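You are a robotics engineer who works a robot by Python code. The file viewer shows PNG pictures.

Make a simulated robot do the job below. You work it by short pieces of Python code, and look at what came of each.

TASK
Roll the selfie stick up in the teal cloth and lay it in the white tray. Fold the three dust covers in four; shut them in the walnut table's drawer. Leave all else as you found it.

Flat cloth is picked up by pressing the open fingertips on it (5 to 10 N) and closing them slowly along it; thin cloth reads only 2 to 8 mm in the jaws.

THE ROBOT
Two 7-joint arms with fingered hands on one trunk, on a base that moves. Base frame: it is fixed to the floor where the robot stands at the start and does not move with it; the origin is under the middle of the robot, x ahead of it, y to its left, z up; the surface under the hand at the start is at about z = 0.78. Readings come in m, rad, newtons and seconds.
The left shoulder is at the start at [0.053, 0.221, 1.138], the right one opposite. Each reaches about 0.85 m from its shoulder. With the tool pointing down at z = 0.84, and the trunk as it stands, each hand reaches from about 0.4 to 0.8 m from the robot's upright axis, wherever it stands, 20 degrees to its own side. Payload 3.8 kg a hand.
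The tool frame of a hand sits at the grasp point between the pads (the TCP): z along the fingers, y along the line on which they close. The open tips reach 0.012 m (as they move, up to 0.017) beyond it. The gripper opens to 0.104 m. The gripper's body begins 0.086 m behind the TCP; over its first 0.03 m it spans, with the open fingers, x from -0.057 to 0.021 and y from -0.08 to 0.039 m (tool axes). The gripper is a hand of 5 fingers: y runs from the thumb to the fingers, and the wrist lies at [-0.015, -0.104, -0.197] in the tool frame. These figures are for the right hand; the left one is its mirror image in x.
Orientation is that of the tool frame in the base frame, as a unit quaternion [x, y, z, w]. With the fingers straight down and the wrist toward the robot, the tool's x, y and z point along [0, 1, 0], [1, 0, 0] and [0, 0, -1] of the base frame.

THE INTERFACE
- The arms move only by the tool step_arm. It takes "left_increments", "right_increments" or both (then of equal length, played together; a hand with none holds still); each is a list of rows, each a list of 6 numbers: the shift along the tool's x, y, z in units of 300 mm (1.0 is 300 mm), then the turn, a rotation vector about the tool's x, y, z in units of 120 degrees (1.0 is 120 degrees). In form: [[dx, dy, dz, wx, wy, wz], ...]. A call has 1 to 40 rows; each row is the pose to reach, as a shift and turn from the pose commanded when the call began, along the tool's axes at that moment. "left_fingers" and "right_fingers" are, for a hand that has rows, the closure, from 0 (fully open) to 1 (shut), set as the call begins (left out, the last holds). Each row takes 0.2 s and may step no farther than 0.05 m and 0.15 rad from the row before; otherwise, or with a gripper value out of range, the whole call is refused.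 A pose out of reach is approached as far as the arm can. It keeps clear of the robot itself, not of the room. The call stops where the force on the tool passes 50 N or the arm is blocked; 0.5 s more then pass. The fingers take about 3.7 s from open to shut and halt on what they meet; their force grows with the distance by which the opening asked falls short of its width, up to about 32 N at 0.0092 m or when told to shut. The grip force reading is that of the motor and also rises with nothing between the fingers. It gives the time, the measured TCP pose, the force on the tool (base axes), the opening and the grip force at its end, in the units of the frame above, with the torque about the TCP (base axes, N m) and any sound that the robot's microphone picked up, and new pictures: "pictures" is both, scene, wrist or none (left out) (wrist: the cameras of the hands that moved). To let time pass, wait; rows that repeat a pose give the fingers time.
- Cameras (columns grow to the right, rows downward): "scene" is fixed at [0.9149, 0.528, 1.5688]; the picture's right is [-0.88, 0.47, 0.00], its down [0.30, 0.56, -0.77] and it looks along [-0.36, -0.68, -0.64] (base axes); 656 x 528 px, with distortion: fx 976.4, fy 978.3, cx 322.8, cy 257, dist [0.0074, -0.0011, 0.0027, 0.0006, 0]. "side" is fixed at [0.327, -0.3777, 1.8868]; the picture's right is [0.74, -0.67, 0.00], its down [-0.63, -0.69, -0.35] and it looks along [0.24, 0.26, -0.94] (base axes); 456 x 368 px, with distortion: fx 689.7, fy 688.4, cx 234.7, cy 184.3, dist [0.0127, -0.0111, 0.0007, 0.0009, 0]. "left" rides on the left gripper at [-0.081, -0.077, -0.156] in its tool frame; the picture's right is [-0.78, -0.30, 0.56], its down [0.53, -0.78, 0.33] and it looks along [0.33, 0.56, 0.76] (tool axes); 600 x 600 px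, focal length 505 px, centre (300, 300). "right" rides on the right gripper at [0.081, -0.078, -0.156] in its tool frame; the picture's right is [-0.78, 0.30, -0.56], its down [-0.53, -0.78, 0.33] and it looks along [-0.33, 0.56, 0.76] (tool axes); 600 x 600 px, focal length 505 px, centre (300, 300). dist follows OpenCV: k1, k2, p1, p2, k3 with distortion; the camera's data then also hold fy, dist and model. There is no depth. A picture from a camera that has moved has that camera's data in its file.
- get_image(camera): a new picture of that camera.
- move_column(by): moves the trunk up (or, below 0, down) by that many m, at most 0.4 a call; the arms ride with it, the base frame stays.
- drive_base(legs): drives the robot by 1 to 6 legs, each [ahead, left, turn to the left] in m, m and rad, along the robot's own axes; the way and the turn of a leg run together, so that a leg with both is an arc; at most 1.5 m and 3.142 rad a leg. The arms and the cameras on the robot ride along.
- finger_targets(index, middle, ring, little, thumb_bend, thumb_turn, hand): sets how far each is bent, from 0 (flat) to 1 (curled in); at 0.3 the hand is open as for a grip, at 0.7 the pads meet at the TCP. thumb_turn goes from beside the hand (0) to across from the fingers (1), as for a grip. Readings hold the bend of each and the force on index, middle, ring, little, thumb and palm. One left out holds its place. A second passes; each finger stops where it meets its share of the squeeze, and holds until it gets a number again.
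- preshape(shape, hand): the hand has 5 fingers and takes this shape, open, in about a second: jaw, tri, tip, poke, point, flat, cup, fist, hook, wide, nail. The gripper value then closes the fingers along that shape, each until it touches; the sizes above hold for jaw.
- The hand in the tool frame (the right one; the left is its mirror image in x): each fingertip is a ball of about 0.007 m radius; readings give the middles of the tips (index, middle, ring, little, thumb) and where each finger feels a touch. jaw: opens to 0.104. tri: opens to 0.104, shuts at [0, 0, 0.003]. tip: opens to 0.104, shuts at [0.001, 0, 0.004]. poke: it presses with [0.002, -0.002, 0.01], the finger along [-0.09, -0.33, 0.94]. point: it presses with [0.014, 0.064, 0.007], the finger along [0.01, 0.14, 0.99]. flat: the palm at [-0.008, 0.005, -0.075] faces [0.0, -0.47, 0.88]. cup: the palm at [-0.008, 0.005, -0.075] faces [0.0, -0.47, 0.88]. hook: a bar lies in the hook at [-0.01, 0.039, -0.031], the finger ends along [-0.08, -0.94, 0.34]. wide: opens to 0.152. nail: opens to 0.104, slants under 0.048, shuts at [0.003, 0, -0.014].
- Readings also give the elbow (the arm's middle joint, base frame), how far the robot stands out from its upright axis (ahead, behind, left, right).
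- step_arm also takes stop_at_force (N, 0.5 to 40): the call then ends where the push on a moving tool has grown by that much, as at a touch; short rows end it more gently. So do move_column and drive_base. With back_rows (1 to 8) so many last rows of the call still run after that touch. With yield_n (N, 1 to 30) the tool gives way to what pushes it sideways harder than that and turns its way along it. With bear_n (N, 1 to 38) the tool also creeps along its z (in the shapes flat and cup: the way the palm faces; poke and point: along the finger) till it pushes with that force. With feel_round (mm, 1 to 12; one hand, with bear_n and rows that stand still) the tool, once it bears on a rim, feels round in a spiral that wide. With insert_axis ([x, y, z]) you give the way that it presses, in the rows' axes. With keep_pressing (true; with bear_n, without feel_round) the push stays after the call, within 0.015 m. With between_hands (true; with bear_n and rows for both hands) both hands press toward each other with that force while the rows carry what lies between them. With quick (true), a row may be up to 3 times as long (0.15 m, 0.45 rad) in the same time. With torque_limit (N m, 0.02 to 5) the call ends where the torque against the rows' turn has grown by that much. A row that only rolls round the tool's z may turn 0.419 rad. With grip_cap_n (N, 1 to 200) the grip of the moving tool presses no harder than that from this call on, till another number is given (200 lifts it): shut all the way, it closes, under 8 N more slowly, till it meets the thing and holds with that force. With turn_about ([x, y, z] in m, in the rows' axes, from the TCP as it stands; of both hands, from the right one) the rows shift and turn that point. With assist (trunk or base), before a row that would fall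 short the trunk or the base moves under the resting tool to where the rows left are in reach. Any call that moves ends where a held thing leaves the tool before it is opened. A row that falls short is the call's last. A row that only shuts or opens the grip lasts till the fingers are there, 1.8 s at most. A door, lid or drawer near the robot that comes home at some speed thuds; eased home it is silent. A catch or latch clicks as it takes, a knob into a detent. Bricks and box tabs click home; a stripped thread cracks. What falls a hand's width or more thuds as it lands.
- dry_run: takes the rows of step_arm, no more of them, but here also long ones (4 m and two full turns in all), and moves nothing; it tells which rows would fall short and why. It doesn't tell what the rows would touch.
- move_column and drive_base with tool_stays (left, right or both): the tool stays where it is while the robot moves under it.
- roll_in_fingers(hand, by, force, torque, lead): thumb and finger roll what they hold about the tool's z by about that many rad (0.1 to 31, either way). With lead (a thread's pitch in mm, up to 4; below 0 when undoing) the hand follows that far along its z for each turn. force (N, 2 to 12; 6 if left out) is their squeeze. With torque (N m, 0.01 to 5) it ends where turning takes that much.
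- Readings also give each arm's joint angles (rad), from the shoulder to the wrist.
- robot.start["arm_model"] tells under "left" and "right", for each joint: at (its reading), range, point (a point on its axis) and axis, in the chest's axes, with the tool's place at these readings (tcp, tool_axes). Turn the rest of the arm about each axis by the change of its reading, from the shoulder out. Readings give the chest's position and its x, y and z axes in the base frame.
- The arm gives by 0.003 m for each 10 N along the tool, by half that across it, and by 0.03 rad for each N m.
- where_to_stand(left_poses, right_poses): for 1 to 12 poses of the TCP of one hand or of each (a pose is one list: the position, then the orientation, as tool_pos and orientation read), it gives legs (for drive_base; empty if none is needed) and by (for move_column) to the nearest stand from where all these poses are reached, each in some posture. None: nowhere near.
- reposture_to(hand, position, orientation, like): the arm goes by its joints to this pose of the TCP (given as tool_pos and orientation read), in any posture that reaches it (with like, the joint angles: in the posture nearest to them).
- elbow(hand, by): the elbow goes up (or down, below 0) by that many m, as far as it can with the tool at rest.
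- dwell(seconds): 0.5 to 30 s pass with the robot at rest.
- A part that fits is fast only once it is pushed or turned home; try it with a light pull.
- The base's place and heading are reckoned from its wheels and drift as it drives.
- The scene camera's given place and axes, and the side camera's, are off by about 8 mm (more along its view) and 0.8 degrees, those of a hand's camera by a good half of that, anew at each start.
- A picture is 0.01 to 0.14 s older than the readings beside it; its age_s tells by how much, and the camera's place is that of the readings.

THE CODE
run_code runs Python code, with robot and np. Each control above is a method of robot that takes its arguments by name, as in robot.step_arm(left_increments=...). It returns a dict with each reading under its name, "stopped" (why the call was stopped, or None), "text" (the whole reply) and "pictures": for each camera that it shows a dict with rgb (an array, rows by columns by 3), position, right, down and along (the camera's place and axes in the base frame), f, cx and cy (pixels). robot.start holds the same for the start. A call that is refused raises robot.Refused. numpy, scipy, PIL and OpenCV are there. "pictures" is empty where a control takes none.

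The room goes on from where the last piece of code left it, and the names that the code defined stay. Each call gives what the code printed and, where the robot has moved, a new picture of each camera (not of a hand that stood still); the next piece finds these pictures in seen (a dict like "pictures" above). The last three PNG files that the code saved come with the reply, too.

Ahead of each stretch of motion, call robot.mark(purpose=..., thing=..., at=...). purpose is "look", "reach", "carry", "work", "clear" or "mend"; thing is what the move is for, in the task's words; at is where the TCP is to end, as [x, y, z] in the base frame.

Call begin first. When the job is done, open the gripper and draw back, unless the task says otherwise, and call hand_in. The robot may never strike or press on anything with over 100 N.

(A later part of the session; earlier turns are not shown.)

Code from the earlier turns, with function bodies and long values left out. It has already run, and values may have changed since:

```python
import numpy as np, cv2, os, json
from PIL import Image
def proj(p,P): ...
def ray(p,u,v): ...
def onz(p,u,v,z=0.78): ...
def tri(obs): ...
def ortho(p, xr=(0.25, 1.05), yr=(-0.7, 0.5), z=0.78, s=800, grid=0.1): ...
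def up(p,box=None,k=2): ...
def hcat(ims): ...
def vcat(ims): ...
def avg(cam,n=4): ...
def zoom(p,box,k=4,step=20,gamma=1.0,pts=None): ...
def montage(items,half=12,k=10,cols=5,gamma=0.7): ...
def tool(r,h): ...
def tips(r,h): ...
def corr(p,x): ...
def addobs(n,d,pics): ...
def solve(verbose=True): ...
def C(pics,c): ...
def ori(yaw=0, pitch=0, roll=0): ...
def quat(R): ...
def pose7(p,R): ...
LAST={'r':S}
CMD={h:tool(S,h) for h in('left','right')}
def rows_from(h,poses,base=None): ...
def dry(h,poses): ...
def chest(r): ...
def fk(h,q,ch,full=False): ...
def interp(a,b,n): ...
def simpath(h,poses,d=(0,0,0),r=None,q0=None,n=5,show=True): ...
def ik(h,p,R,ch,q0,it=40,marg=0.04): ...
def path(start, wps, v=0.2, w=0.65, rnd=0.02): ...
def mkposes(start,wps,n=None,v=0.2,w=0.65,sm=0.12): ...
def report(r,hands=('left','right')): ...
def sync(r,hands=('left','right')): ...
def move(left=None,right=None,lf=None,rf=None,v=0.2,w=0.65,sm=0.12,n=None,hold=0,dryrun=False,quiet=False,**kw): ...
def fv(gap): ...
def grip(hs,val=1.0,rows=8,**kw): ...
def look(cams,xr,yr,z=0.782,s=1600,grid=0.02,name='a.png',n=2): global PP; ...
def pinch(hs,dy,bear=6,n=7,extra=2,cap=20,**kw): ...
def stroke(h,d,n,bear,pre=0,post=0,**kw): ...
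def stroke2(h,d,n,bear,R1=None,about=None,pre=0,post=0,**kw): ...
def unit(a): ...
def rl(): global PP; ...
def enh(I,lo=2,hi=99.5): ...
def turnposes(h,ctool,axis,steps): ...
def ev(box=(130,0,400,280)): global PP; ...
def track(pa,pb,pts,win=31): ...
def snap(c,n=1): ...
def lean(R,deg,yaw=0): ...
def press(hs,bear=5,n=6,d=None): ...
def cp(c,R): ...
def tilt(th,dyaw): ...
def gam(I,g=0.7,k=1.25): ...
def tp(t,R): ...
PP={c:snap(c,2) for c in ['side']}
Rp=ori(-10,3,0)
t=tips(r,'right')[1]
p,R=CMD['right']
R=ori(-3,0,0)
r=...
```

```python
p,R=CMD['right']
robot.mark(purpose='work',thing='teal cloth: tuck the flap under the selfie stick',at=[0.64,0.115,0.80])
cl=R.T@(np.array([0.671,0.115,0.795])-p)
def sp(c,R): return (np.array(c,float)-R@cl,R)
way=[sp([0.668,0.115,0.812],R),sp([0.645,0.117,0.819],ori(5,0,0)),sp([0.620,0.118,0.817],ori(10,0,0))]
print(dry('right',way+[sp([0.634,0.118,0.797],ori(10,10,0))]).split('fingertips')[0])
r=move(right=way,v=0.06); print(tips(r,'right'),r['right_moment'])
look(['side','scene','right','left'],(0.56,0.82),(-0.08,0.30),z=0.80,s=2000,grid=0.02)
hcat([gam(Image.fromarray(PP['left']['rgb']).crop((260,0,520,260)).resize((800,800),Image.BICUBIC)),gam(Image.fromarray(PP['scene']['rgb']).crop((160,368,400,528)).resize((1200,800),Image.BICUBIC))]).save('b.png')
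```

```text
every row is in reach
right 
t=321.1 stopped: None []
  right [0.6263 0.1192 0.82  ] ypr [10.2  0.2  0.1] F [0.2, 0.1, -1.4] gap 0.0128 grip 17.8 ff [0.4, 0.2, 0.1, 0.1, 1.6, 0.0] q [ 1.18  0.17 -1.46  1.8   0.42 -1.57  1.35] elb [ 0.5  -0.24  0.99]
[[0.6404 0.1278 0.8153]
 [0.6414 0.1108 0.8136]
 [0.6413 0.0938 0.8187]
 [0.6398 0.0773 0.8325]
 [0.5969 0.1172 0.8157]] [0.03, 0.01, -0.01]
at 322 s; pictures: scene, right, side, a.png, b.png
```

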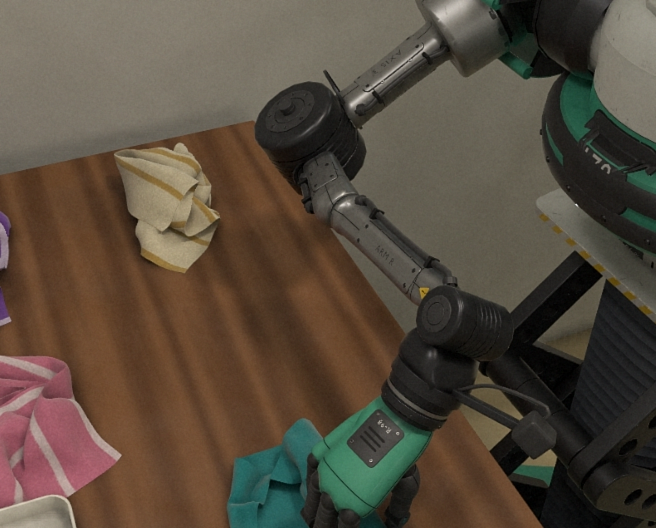

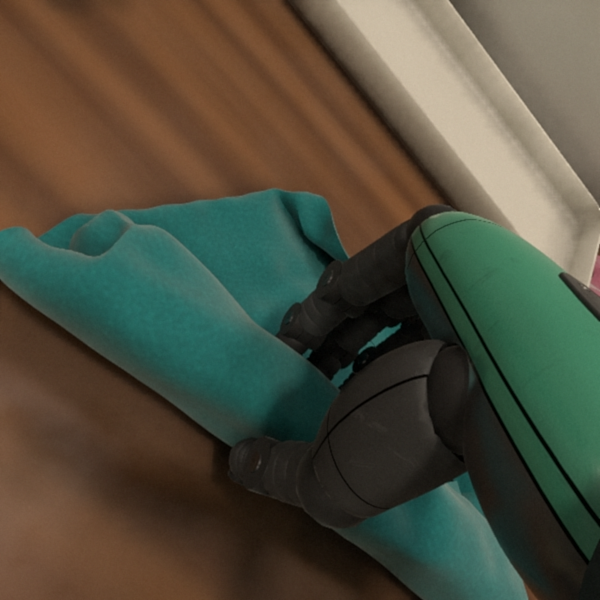

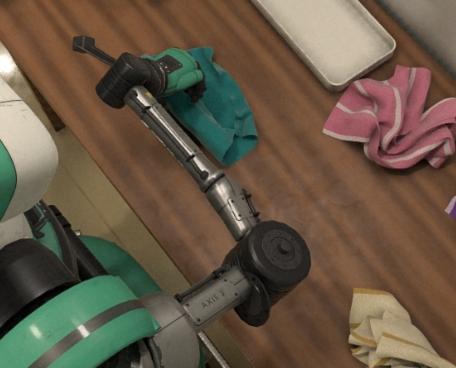

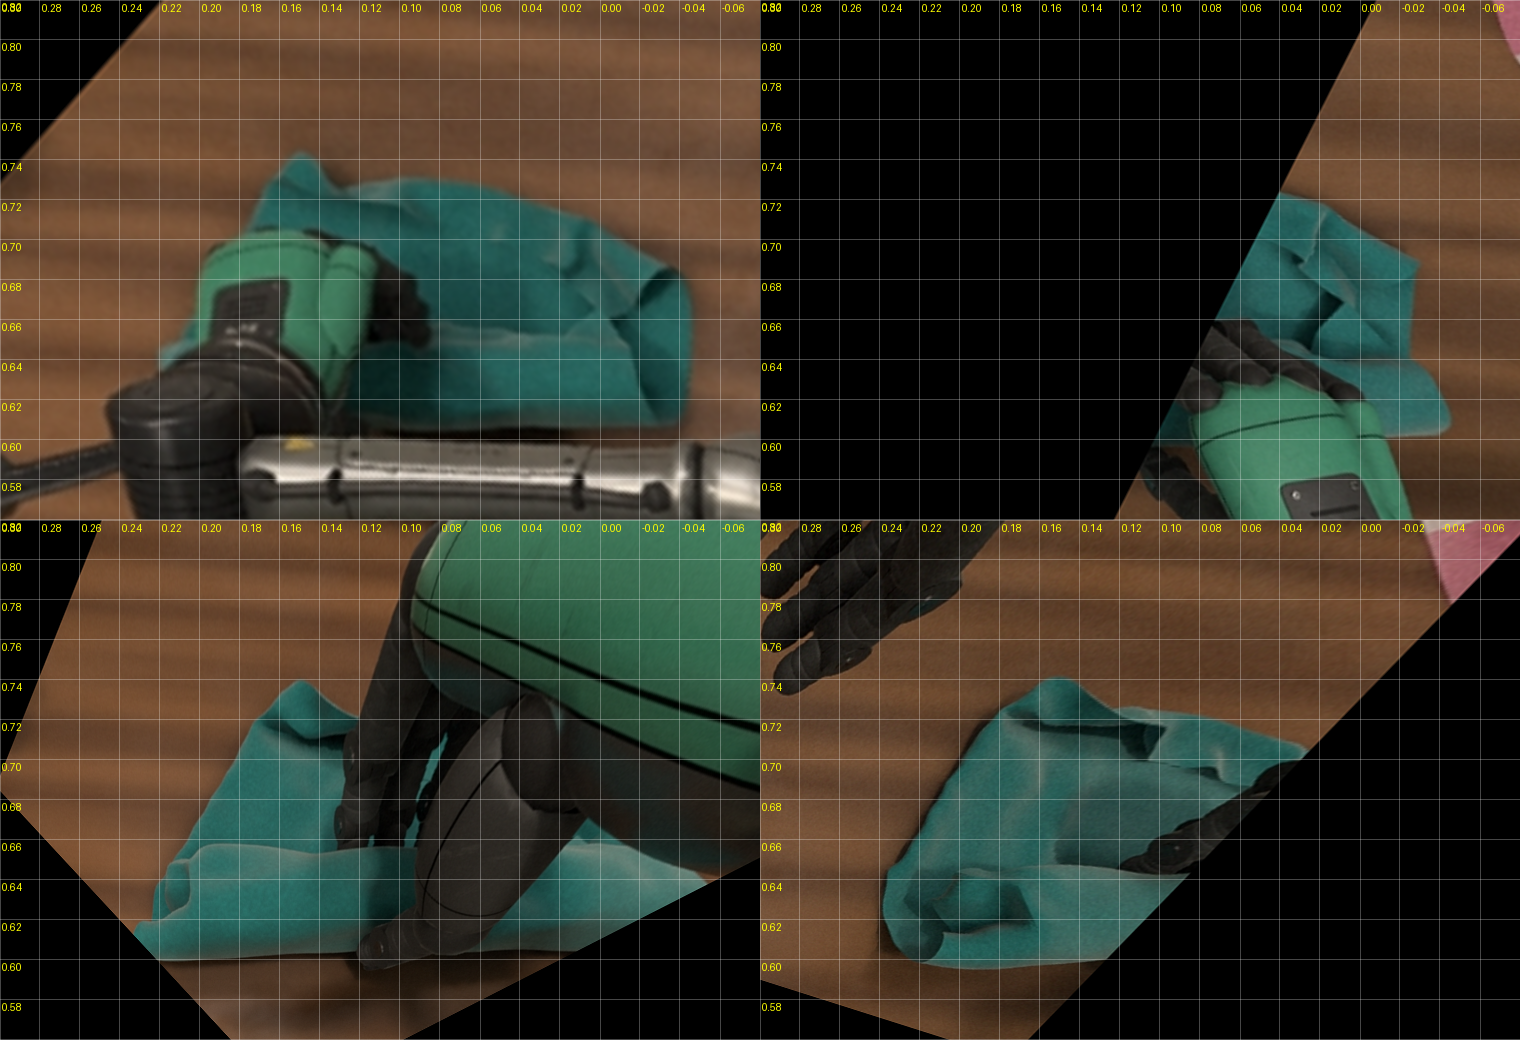

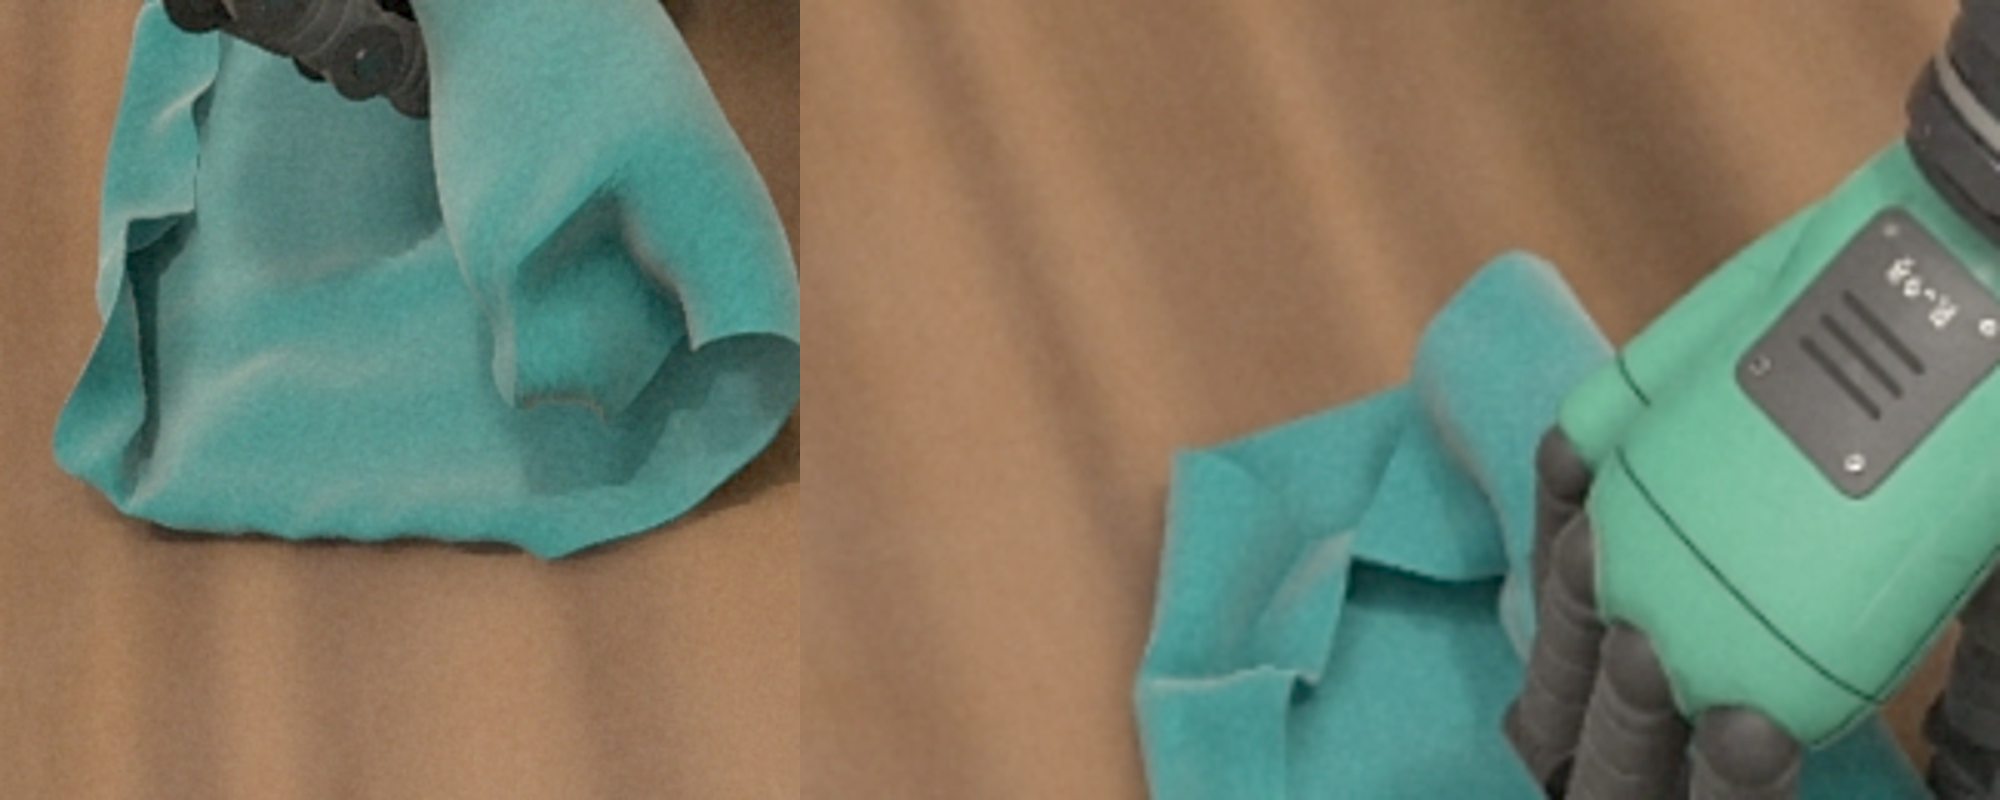

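```python
r=move(right=[sp([0.623,0.118,0.807],ori(10,4,0)),sp([0.636,0.118,0.7975],ori(10,9,0))],v=0.04,sm=0.06)
print(tips(r,'right'),r['right_moment'])
p,R=CMD['right']
r=grip(['right'],fv(0.052),rows=4)
r=move(right=[(p+[0,0,0.03],R),(np.array([0.60,0.125,0.845]),ori(4,-8,0))],v=0.12)
look(['side','scene','right','left'],(0.56,0.82),(-0.08,0.30),z=0.795,s=2000,grid=0.02)
hcat([gam(Image.fromarray(PP['left']['rgb']).crop((260,0,520,260)).resize((800,800),Image.BICUBIC)),gam(Image.fromarray(PP['scene']['rgb']).crop((160,368,400,528)).resize((1200,800),Image.BICUBIC))]).save('b.png')
```

```text
t=323.5 stopped: None []
  right [0.6425 0.1203 0.8026] ypr [10.3  9.  -0. ] F [-1.4, -0.4, 4.3] gap 0.0125 grip 18.1 ff [0.3, 0.2, 0.2, 0.0, 2.2, 0.1] q [ 1.18  0.12 -1.4   1.63  0.57 -1.52  1.23] elb [ 0.5  -0.23  0.99]
[[0.6557 0.1288 0.7957]
 [0.6554 0.1112 0.7951]
 [0.6574 0.0947 0.8017]
 [0.6578 0.0788 0.8142]
 [0.6131 0.1194 0.8032]] [0.01, 0.07, 0.0]
t=325.5 stopped: None []
  right [0.6429 0.1194 0.8003] ypr [10.2  9.  -0.1] F [0.2, 0.2, -0.2] gap 0.0519 grip 0.1 ff [0.0, 0.1, 0.0, 0.1, 0.0, 0.1] q [ 1.18  0.12 -1.4   1.63  0.57 -1.52  1.23] elb [ 0.5  -0.23  0.99]
t=327.2 stopped: None []
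  right [0.5998 0.1246 0.8454] ypr [ 4.4 -7.7  0.4] F [0.5, 0.0, -0.1] gap 0.0519 grip 0.1 ff [0.0, 0.1, 0.0, 0.0, 0.0, 0.1] q [ 1.19  0.12 -1.52  1.92  0.28 -1.74  1.54] elb [ 0.5  -0.23  0.99]
at 327 s; pictures: scene, right, side, a.png, b.png
```

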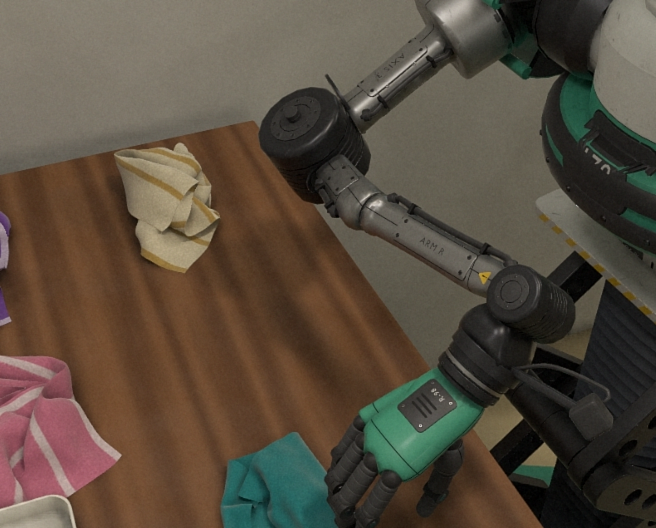

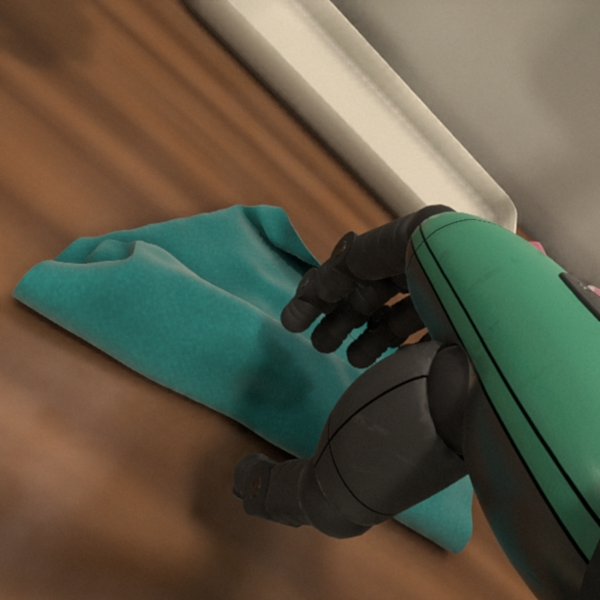

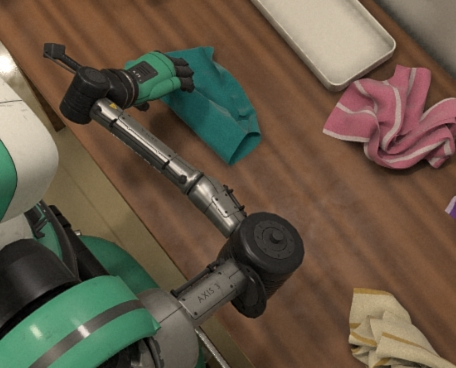

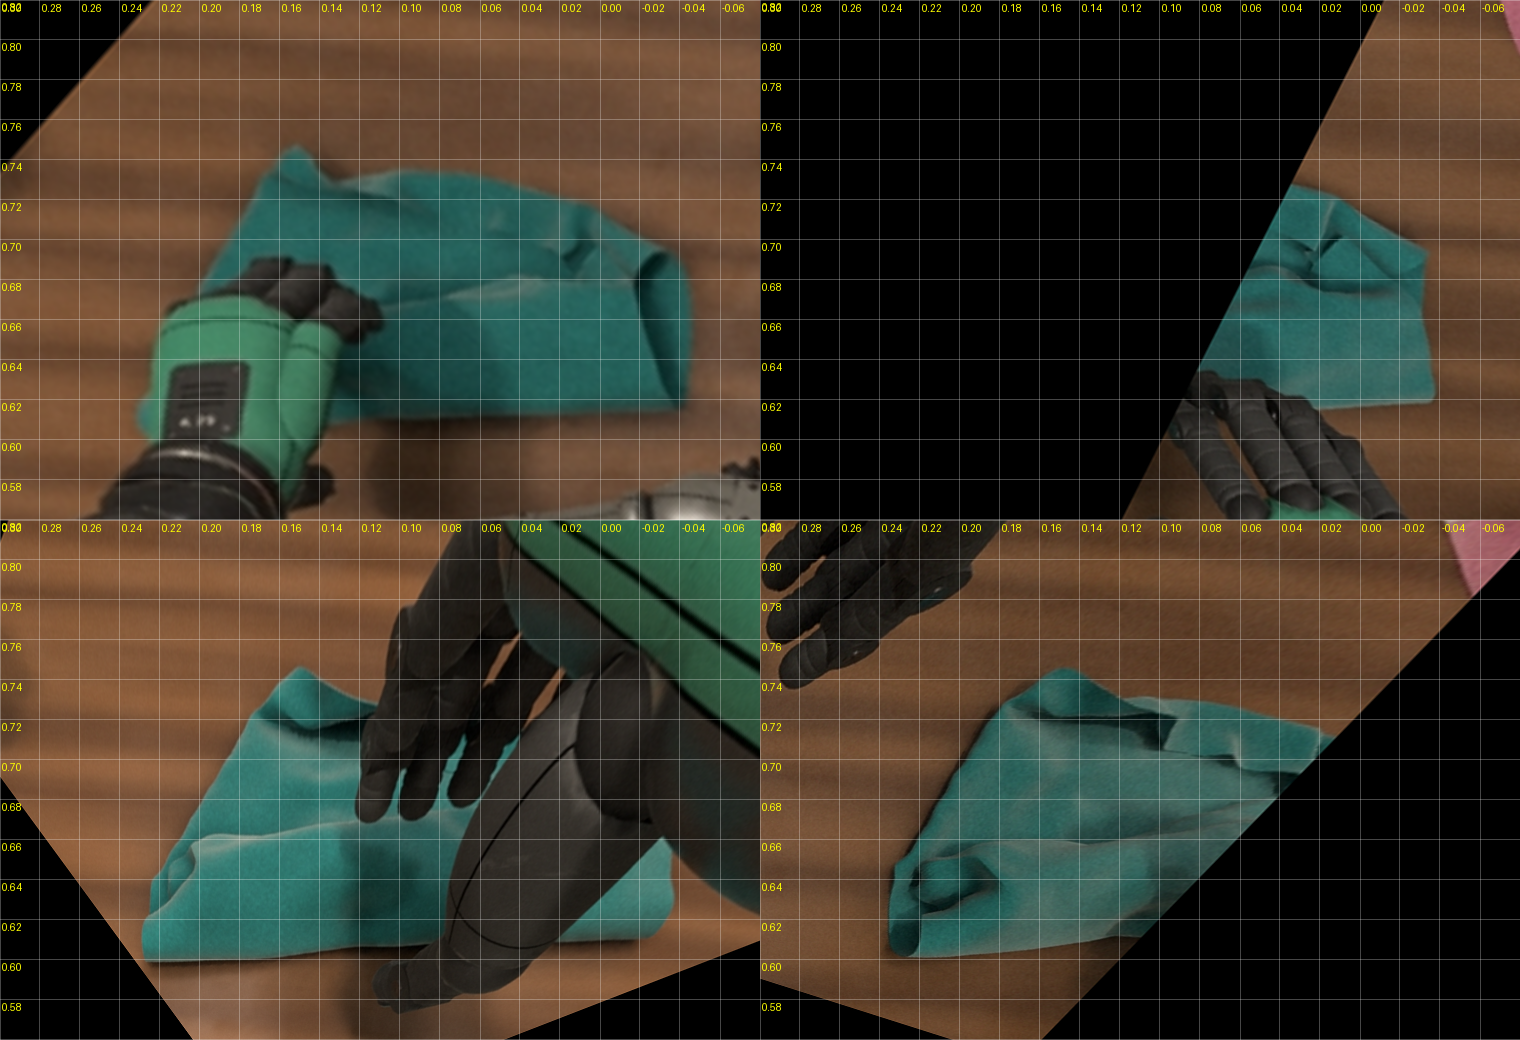

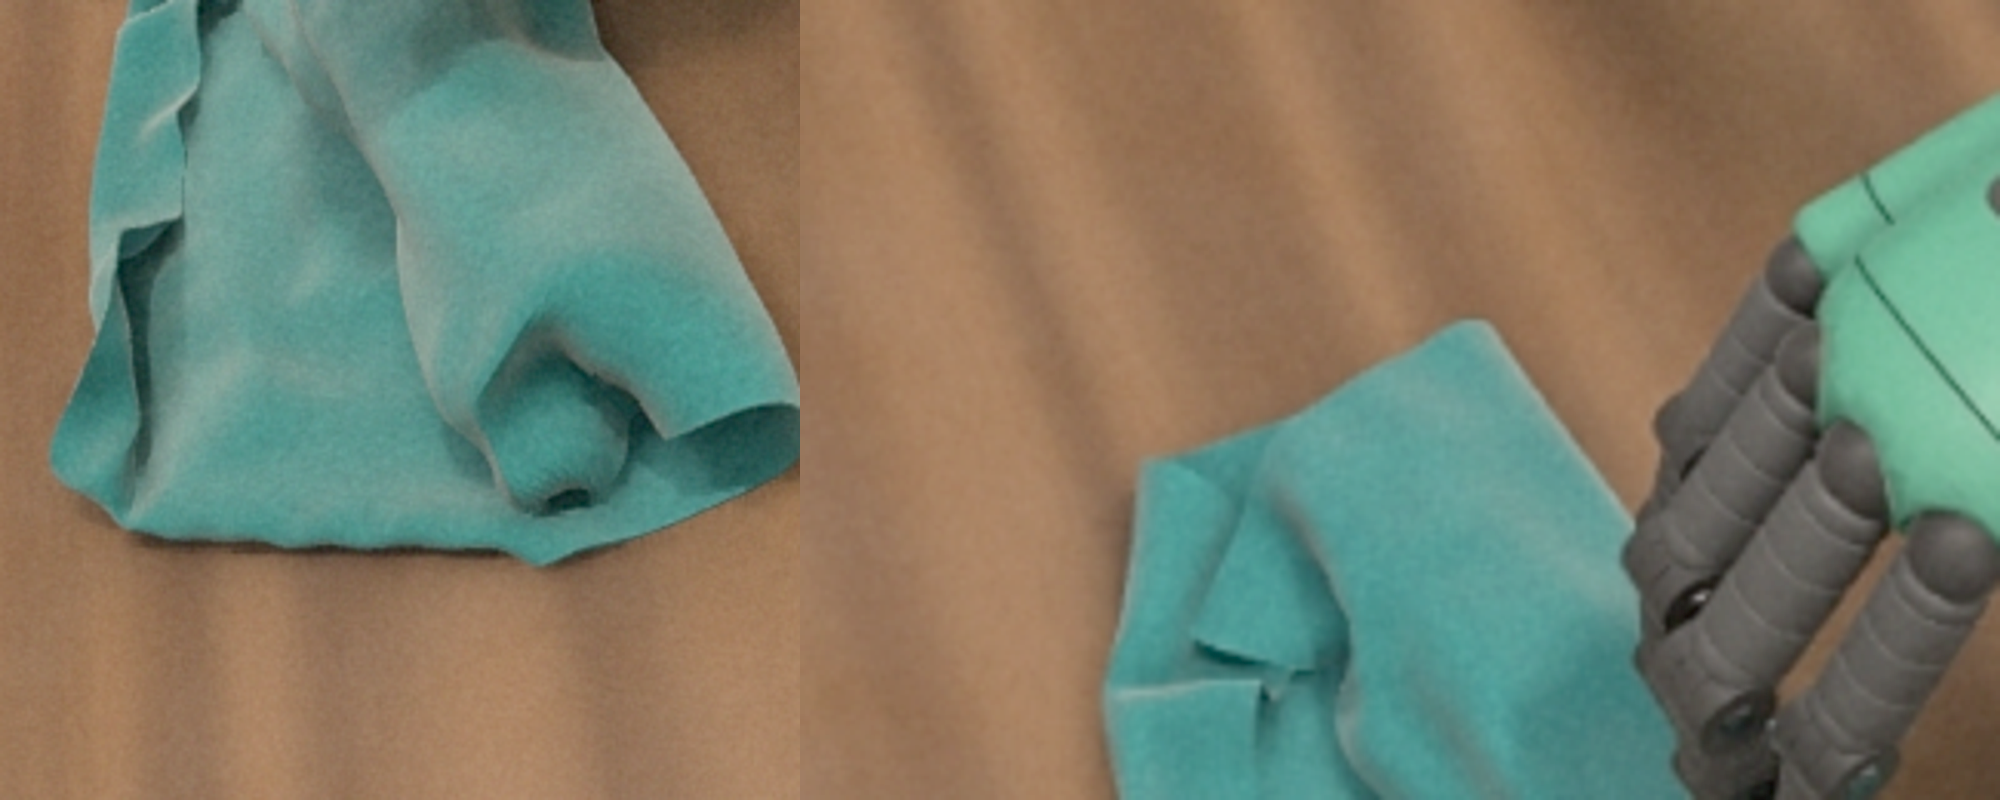

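```python
R=ori(6,-10,0)
ft=np.array([-0.003,0.033,0.004])  # mid of index/middle tips at this opening
def fp(t,R): return (np.array(t,float)-R@ft,R)
r=move(right=[fp([0.631,0.115,0.826],R)],v=0.06,quiet=True)
r=move(right=[fp([0.631,0.115,0.808],R)],v=0.04,stop_at_force=2); sync(r,['right'])
t=tips(r,'right'); print(t, r['right_moment'])
zc=t[:2,2].mean()
if zc>0.812:
    r=move(right=[fp([0.634,0.115,zc-0.002],R),fp([0.660,0.118,zc-0.004],R)],v=0.04,sm=0.05)
    print(tips(r,'right'))
look(['side','scene','right','left'],(0.56,0.82),(-0.08,0.30),z=0.795,s=2000,grid=0.02)
hcat([gam(Image.fromarray(PP['left']['rgb']).crop((260,0,520,260)).resize((800,800),Image.BICUBIC)),gam(Image.fromarray(PP['scene']['rgb']).crop((160,368,400,528)).resize((1200,800),Image.BICUBIC))]).save('b.png')
```

```text
t=329.8 stopped: stopped in row 4 (right hand): the force on the tool changed by as much as was asked; the commanded pose now lies on the row's line, as far along as the tool got []
  right [0.598  0.1144 0.8156] ypr [ 6.3 -9.6 -0. ] F [0.1, 0.1, 0.5] gap 0.0519 grip 0.1 ff [0.0, 0.0, 0.0, 0.0, 0.0, 0.0] q [ 1.16  0.17 -1.59  1.94  0.19 -1.67  1.55] elb [ 0.49 -0.24  0.98]
[[0.6306 0.1242 0.8175]
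 [0.6319 0.1068 0.8167]
 [0.6351 0.0896 0.8213]
 [0.6356 0.0763 0.835 ]
 [0.5655 0.1109 0.8072]] [-0.01, 0.01, 0.01]
t=331.2 stopped: None []
  right [0.6258 0.1177 0.814 ] ypr [  6.4 -10.8  -0. ] F [0.0, -0.2, 5.3] gap 0.0525 grip 0.0 ff [0.0, 0.0, 0.1, 0.0, 0.1, 0.0] q [ 1.17  0.17 -1.57  1.86  0.18 -1.6   1.52] elb [ 0.5  -0.24  0.98]
[[0.659  0.1274 0.8169]
 [0.6599 0.1107 0.817 ]
 [0.6628 0.0929 0.8204]
 [0.6631 0.0796 0.8341]
 [0.5935 0.1142 0.805 ]]
at 331 s; pictures: scene, right, side, a.png, b.png
```

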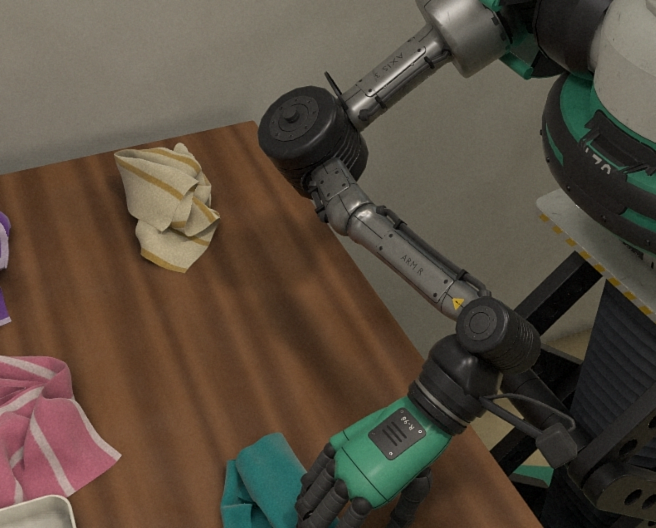

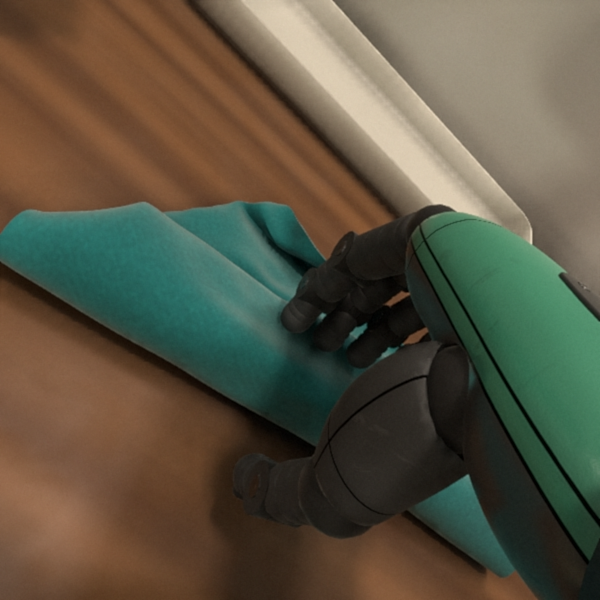

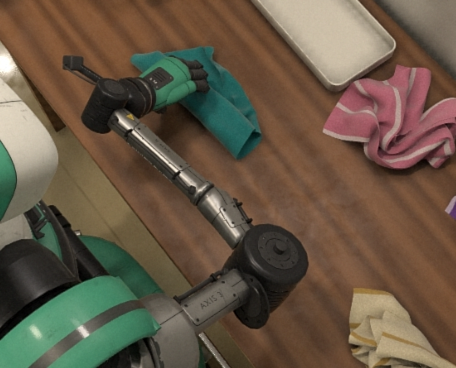

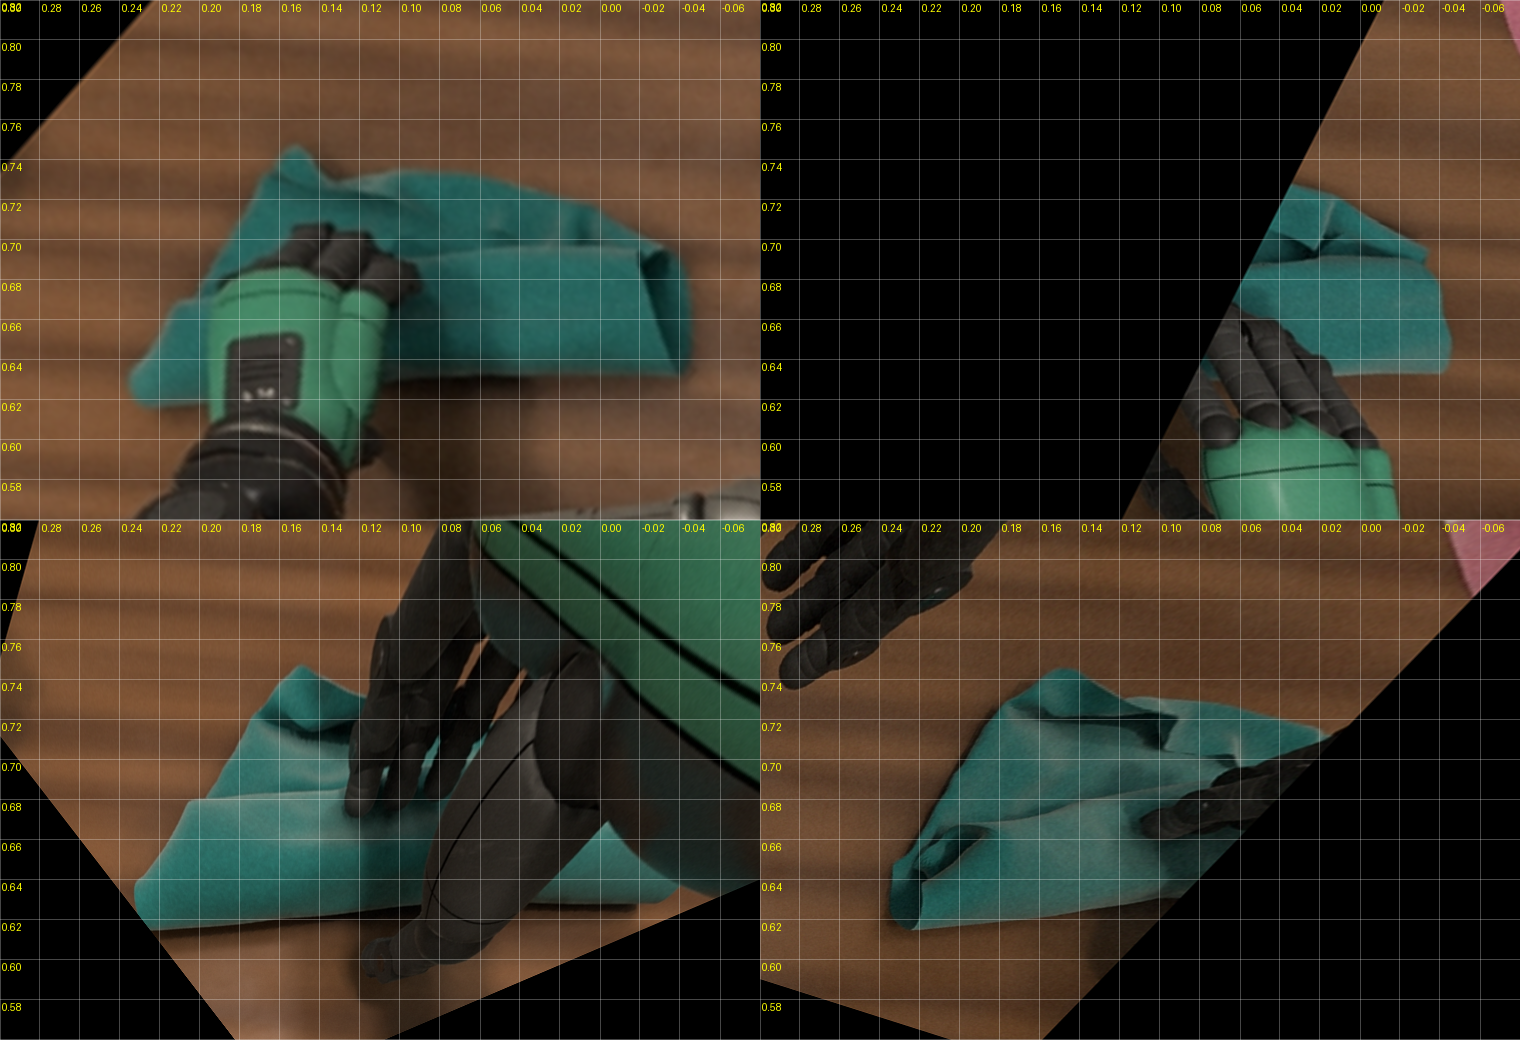

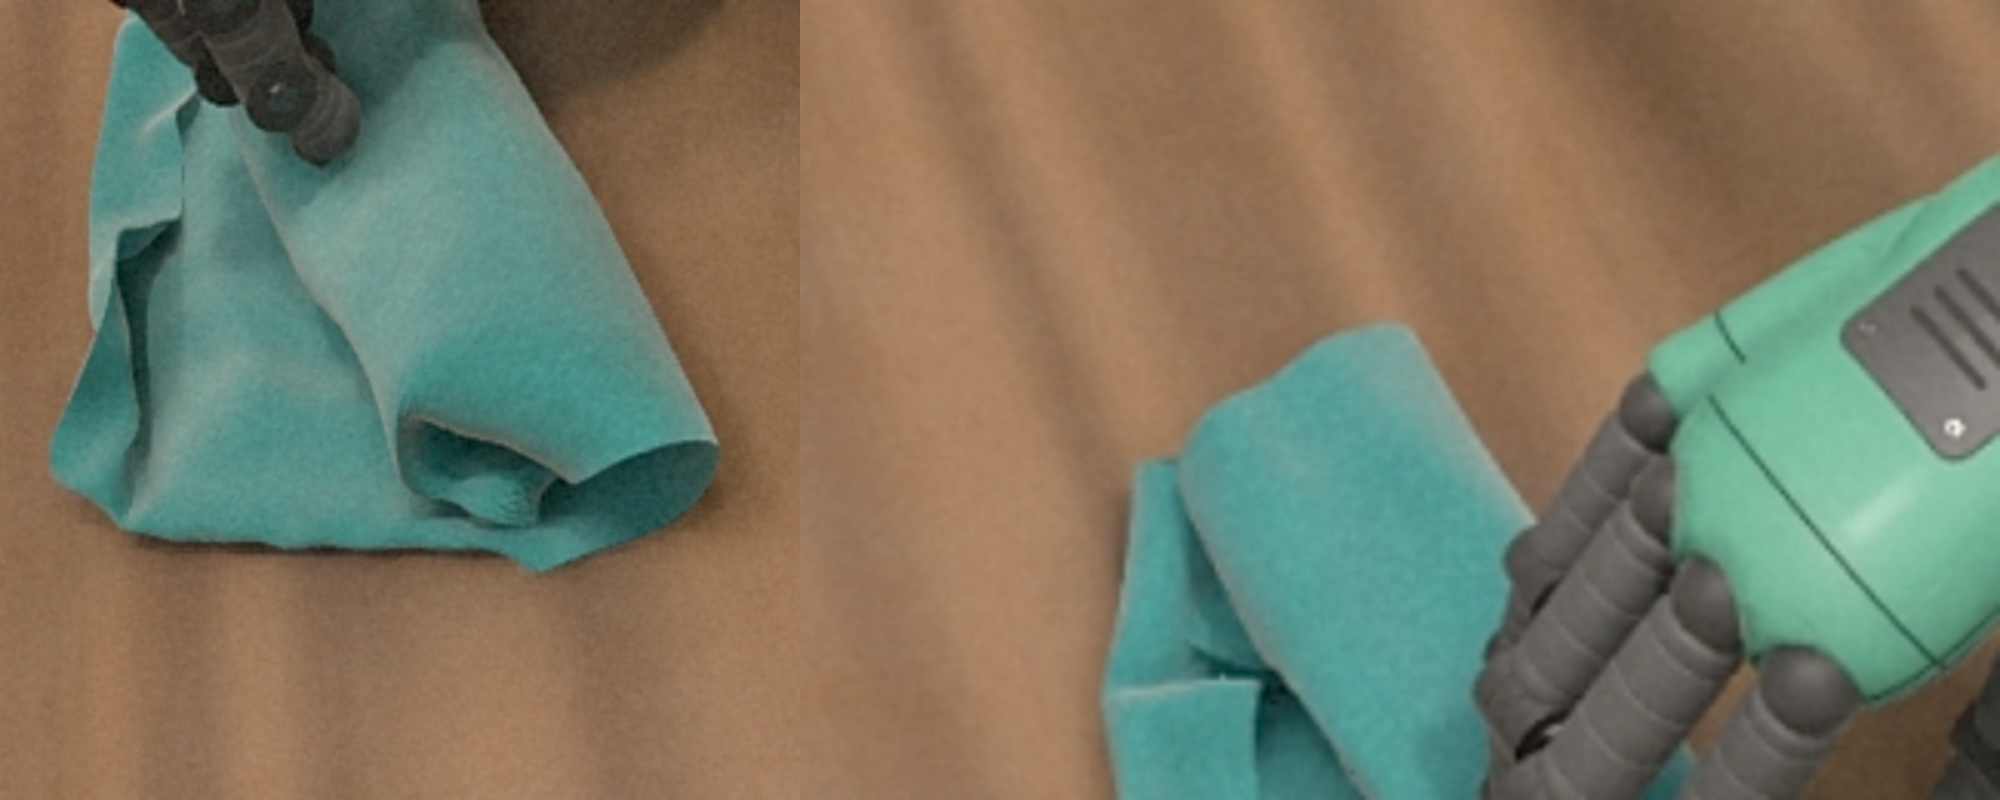

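```python
p,R0_=CMD['right']
R=ori(12,-6,0)
r=move(right=[(p+[0.003,0,0.008],R0_),(np.array([0.657,0.117,0.824]),R)],rf=fv(0.062),v=0.06,quiet=True)
r=move(right=[(np.array([0.657,0.117,0.800]),R)],v=0.04,stop_at_force=4)
print(tips(r,'right'),r['right_moment'])
if r['stopped']: sync(r,['right'])
else:
    r=grip(['right'],1.0,rows=8,grip_cap_n=18); print(tips(r,'right'),r.get('right_touch'))
look(['side','scene','right','left'],(0.56,0.82),(-0.08,0.30),z=0.795,s=2000,grid=0.02)
hcat([gam(Image.fromarray(PP['left']['rgb']).crop((260,0,520,260)).resize((800,800),Image.BICUBIC)),gam(Image.fromarray(PP['scene']['rgb']).crop((160,368,400,528)).resize((1200,800),Image.BICUBIC))]).save('b.png')
```

```text
t=334.4 stopped: None []
  right [0.6567 0.1173 0.8003] ypr [12.2 -6.3 -0.1] F [0.3, -0.1, -0.3] gap 0.0629 grip 0.0 ff [0.0, 0.0, 0.0, 0.0, 0.0, 0.1] q [ 1.19  0.2  -1.53  1.76  0.31 -1.43  1.37] elb [ 0.5  -0.25  0.99]
[[0.6934 0.1311 0.8003]
 [0.6975 0.1158 0.7997]
 [0.6989 0.0985 0.8042]
 [0.7046 0.0848 0.817 ]
 [0.6193 0.109  0.7931]] [0.02, 0.03, 0.02]
t=338.7 stopped: None []
  right [0.6564 0.1173 0.8017] ypr [12.2 -6.   0. ] F [5.5, -0.8, 5.1] gap 0.013 grip 18.2 ff [0.6, 0.3, 0.0, 0.1, 0.3, 0.1] q [ 1.19  0.2  -1.53  1.76  0.32 -1.43  1.36] elb [ 0.5  -0.25  0.99]
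[[0.6694 0.1266 0.7987]
 [0.6714 0.1074 0.7977]
 [0.6717 0.0932 0.8026]
 [0.6686 0.077  0.8138]
 [0.627  0.1158 0.7943]] [[0.0065, 0.0075, 0.0042], None, None, None, [0.0044, -0.0239, 0.0046]]
at 339 s; pictures: scene, right, side, a.png, b.png
```

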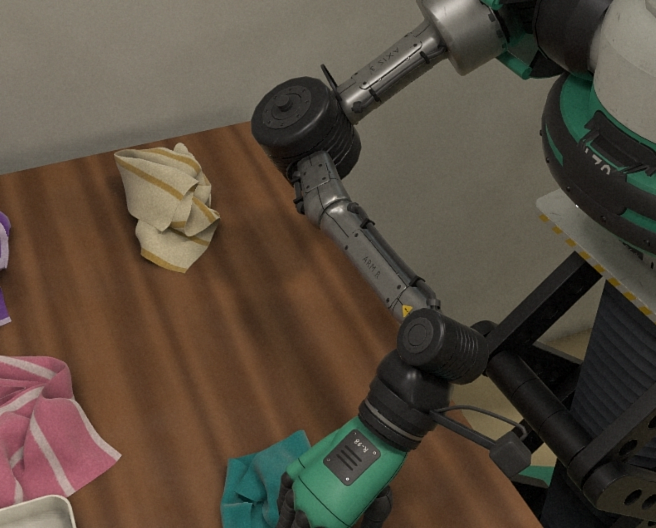

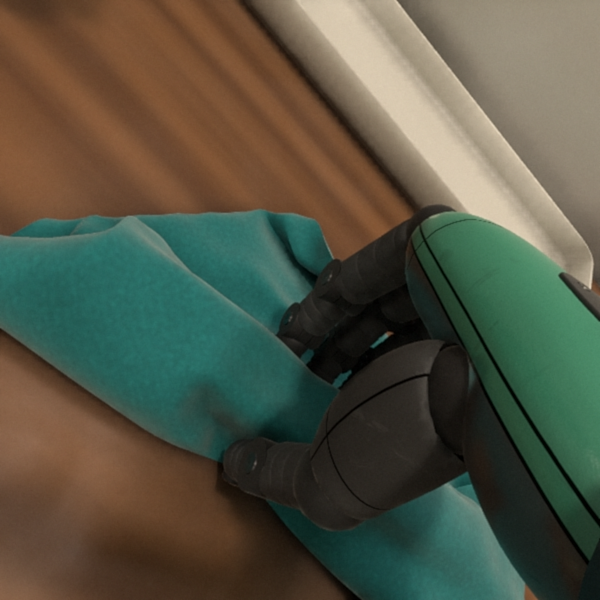

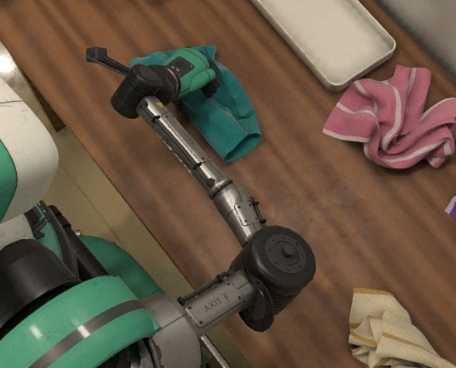

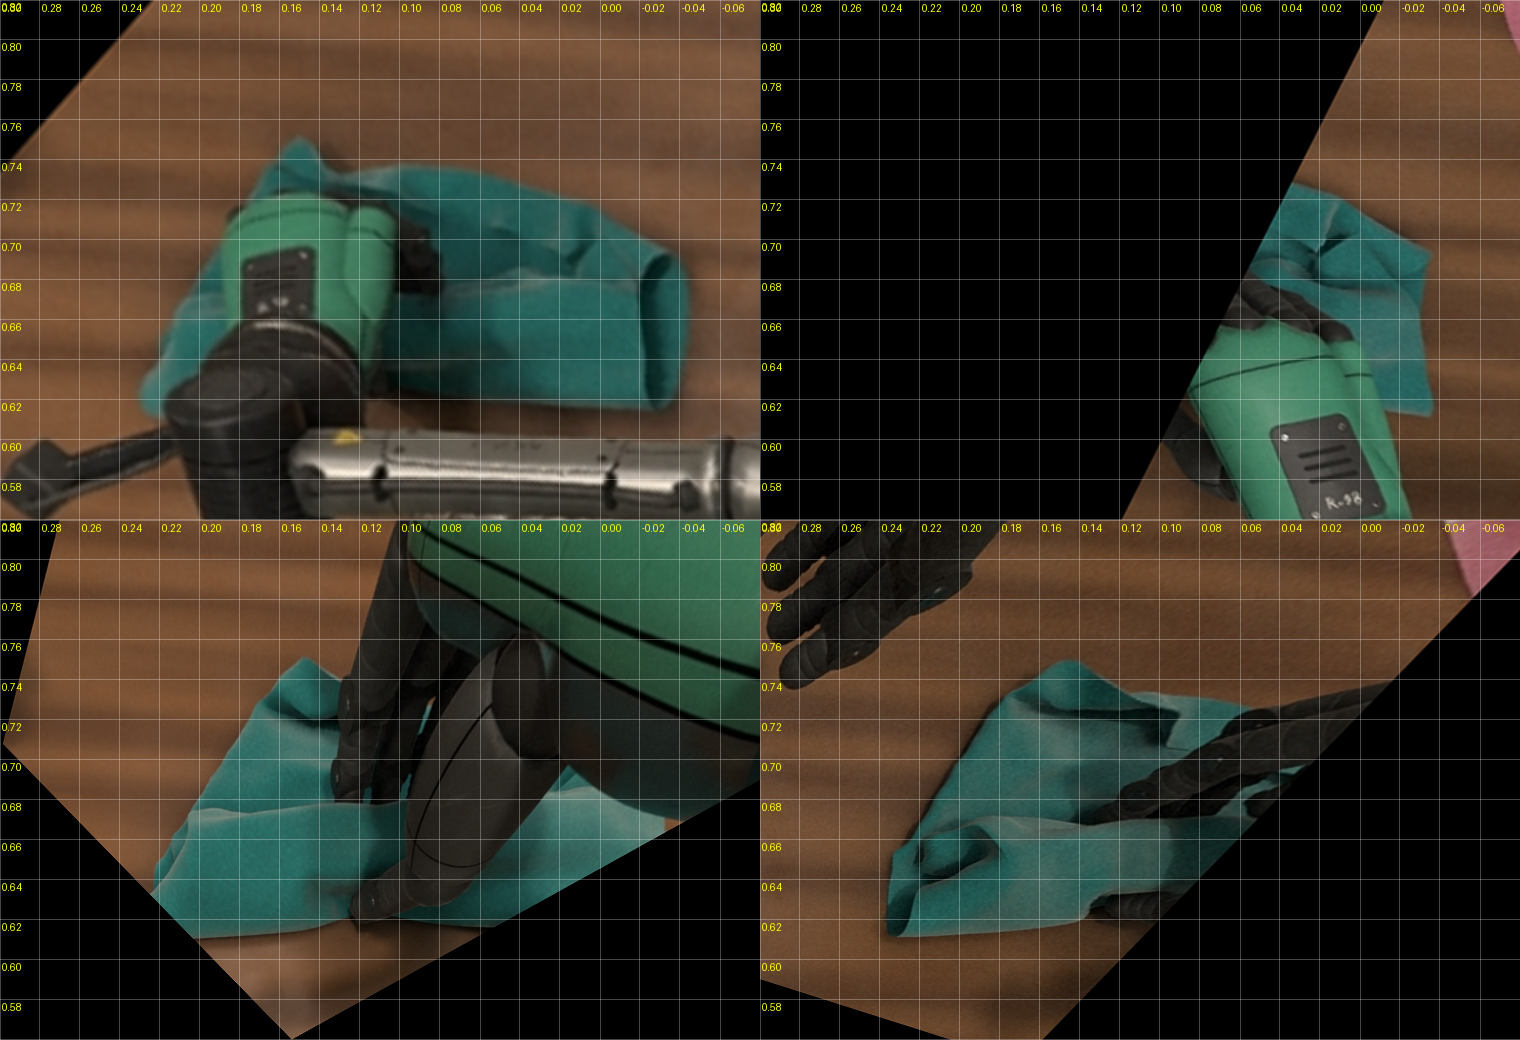

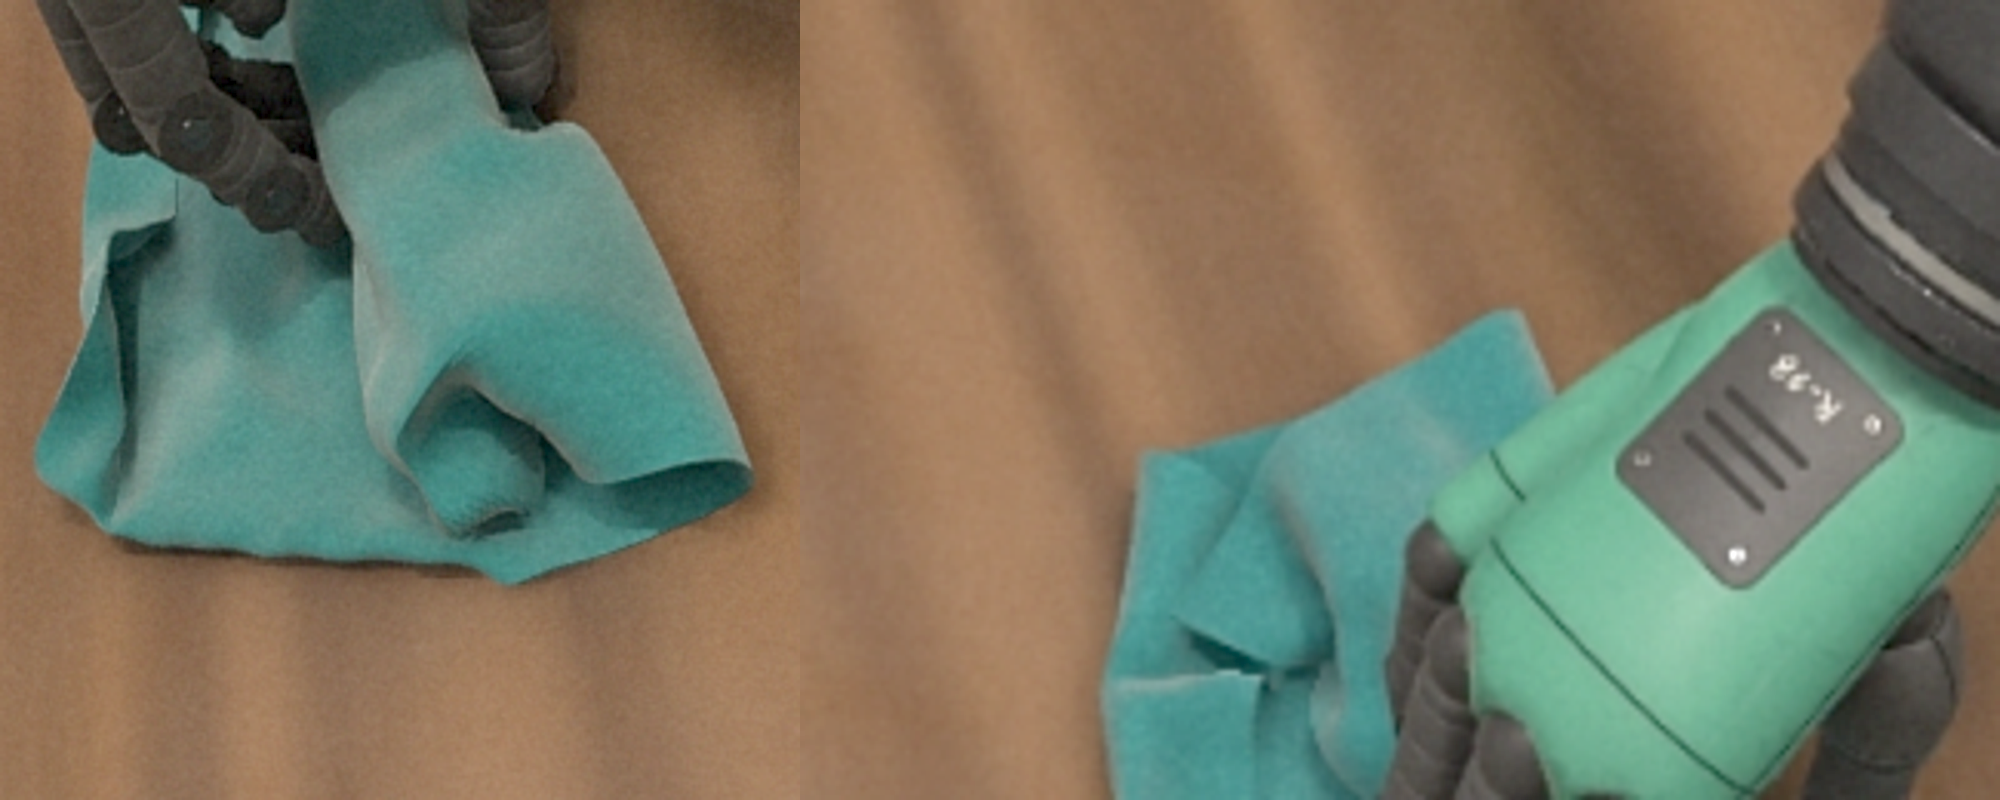

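```python
p,R=CMD['right']
cl=R.T@(np.array([0.649,0.116,0.797])-p)
way=[sp([0.645,0.116,0.815],R),sp([0.63,0.117,0.832],ori(10,12,0)),sp([0.612,0.118,0.830],ori(10,28,0))]
print(dry('right',way+[sp([0.62,0.118,0.80],ori(10,28,0))]).split('fingertips')[0])
r=move(right=way,v=0.06); print(tips(r,'right'),r['right_moment'])
look(['side','scene','right','left'],(0.54,0.80),(-0.08,0.30),z=0.81,s=2000,grid=0.02)
hcat([gam(Image.fromarray(PP['left']['rgb']).crop((280,0,540,260)).resize((800,800),Image.BICUBIC)),gam(Image.fromarray(PP['scene']['rgb']).crop((180,368,420,528)).resize((1200,800),Image.BICUBIC))]).save('b.png')
```

```text
every row is in reach
right 
t=341.1 stopped: None []
  right [0.6196 0.1185 0.8279] ypr [10.3 27.9 -0. ] F [0.9, 0.2, -0.8] gap 0.009 grip 18.6 ff [0.6, 0.0, 0.0, 0.0, 2.0, 0.0] q [ 1.23  0.03 -1.28  1.46  0.9  -1.68  1.1 ] elb [ 0.51 -0.2   1.01]
[[0.6301 0.1252 0.8147]
 [0.6288 0.1084 0.815 ]
 [0.6307 0.0937 0.8246]
 [0.6352 0.0783 0.8381]
 [0.5917 0.1171 0.8379]] [-0.04, 0.11, 0.01]
at 342 s; pictures: scene, right, side, a.png, b.png
```

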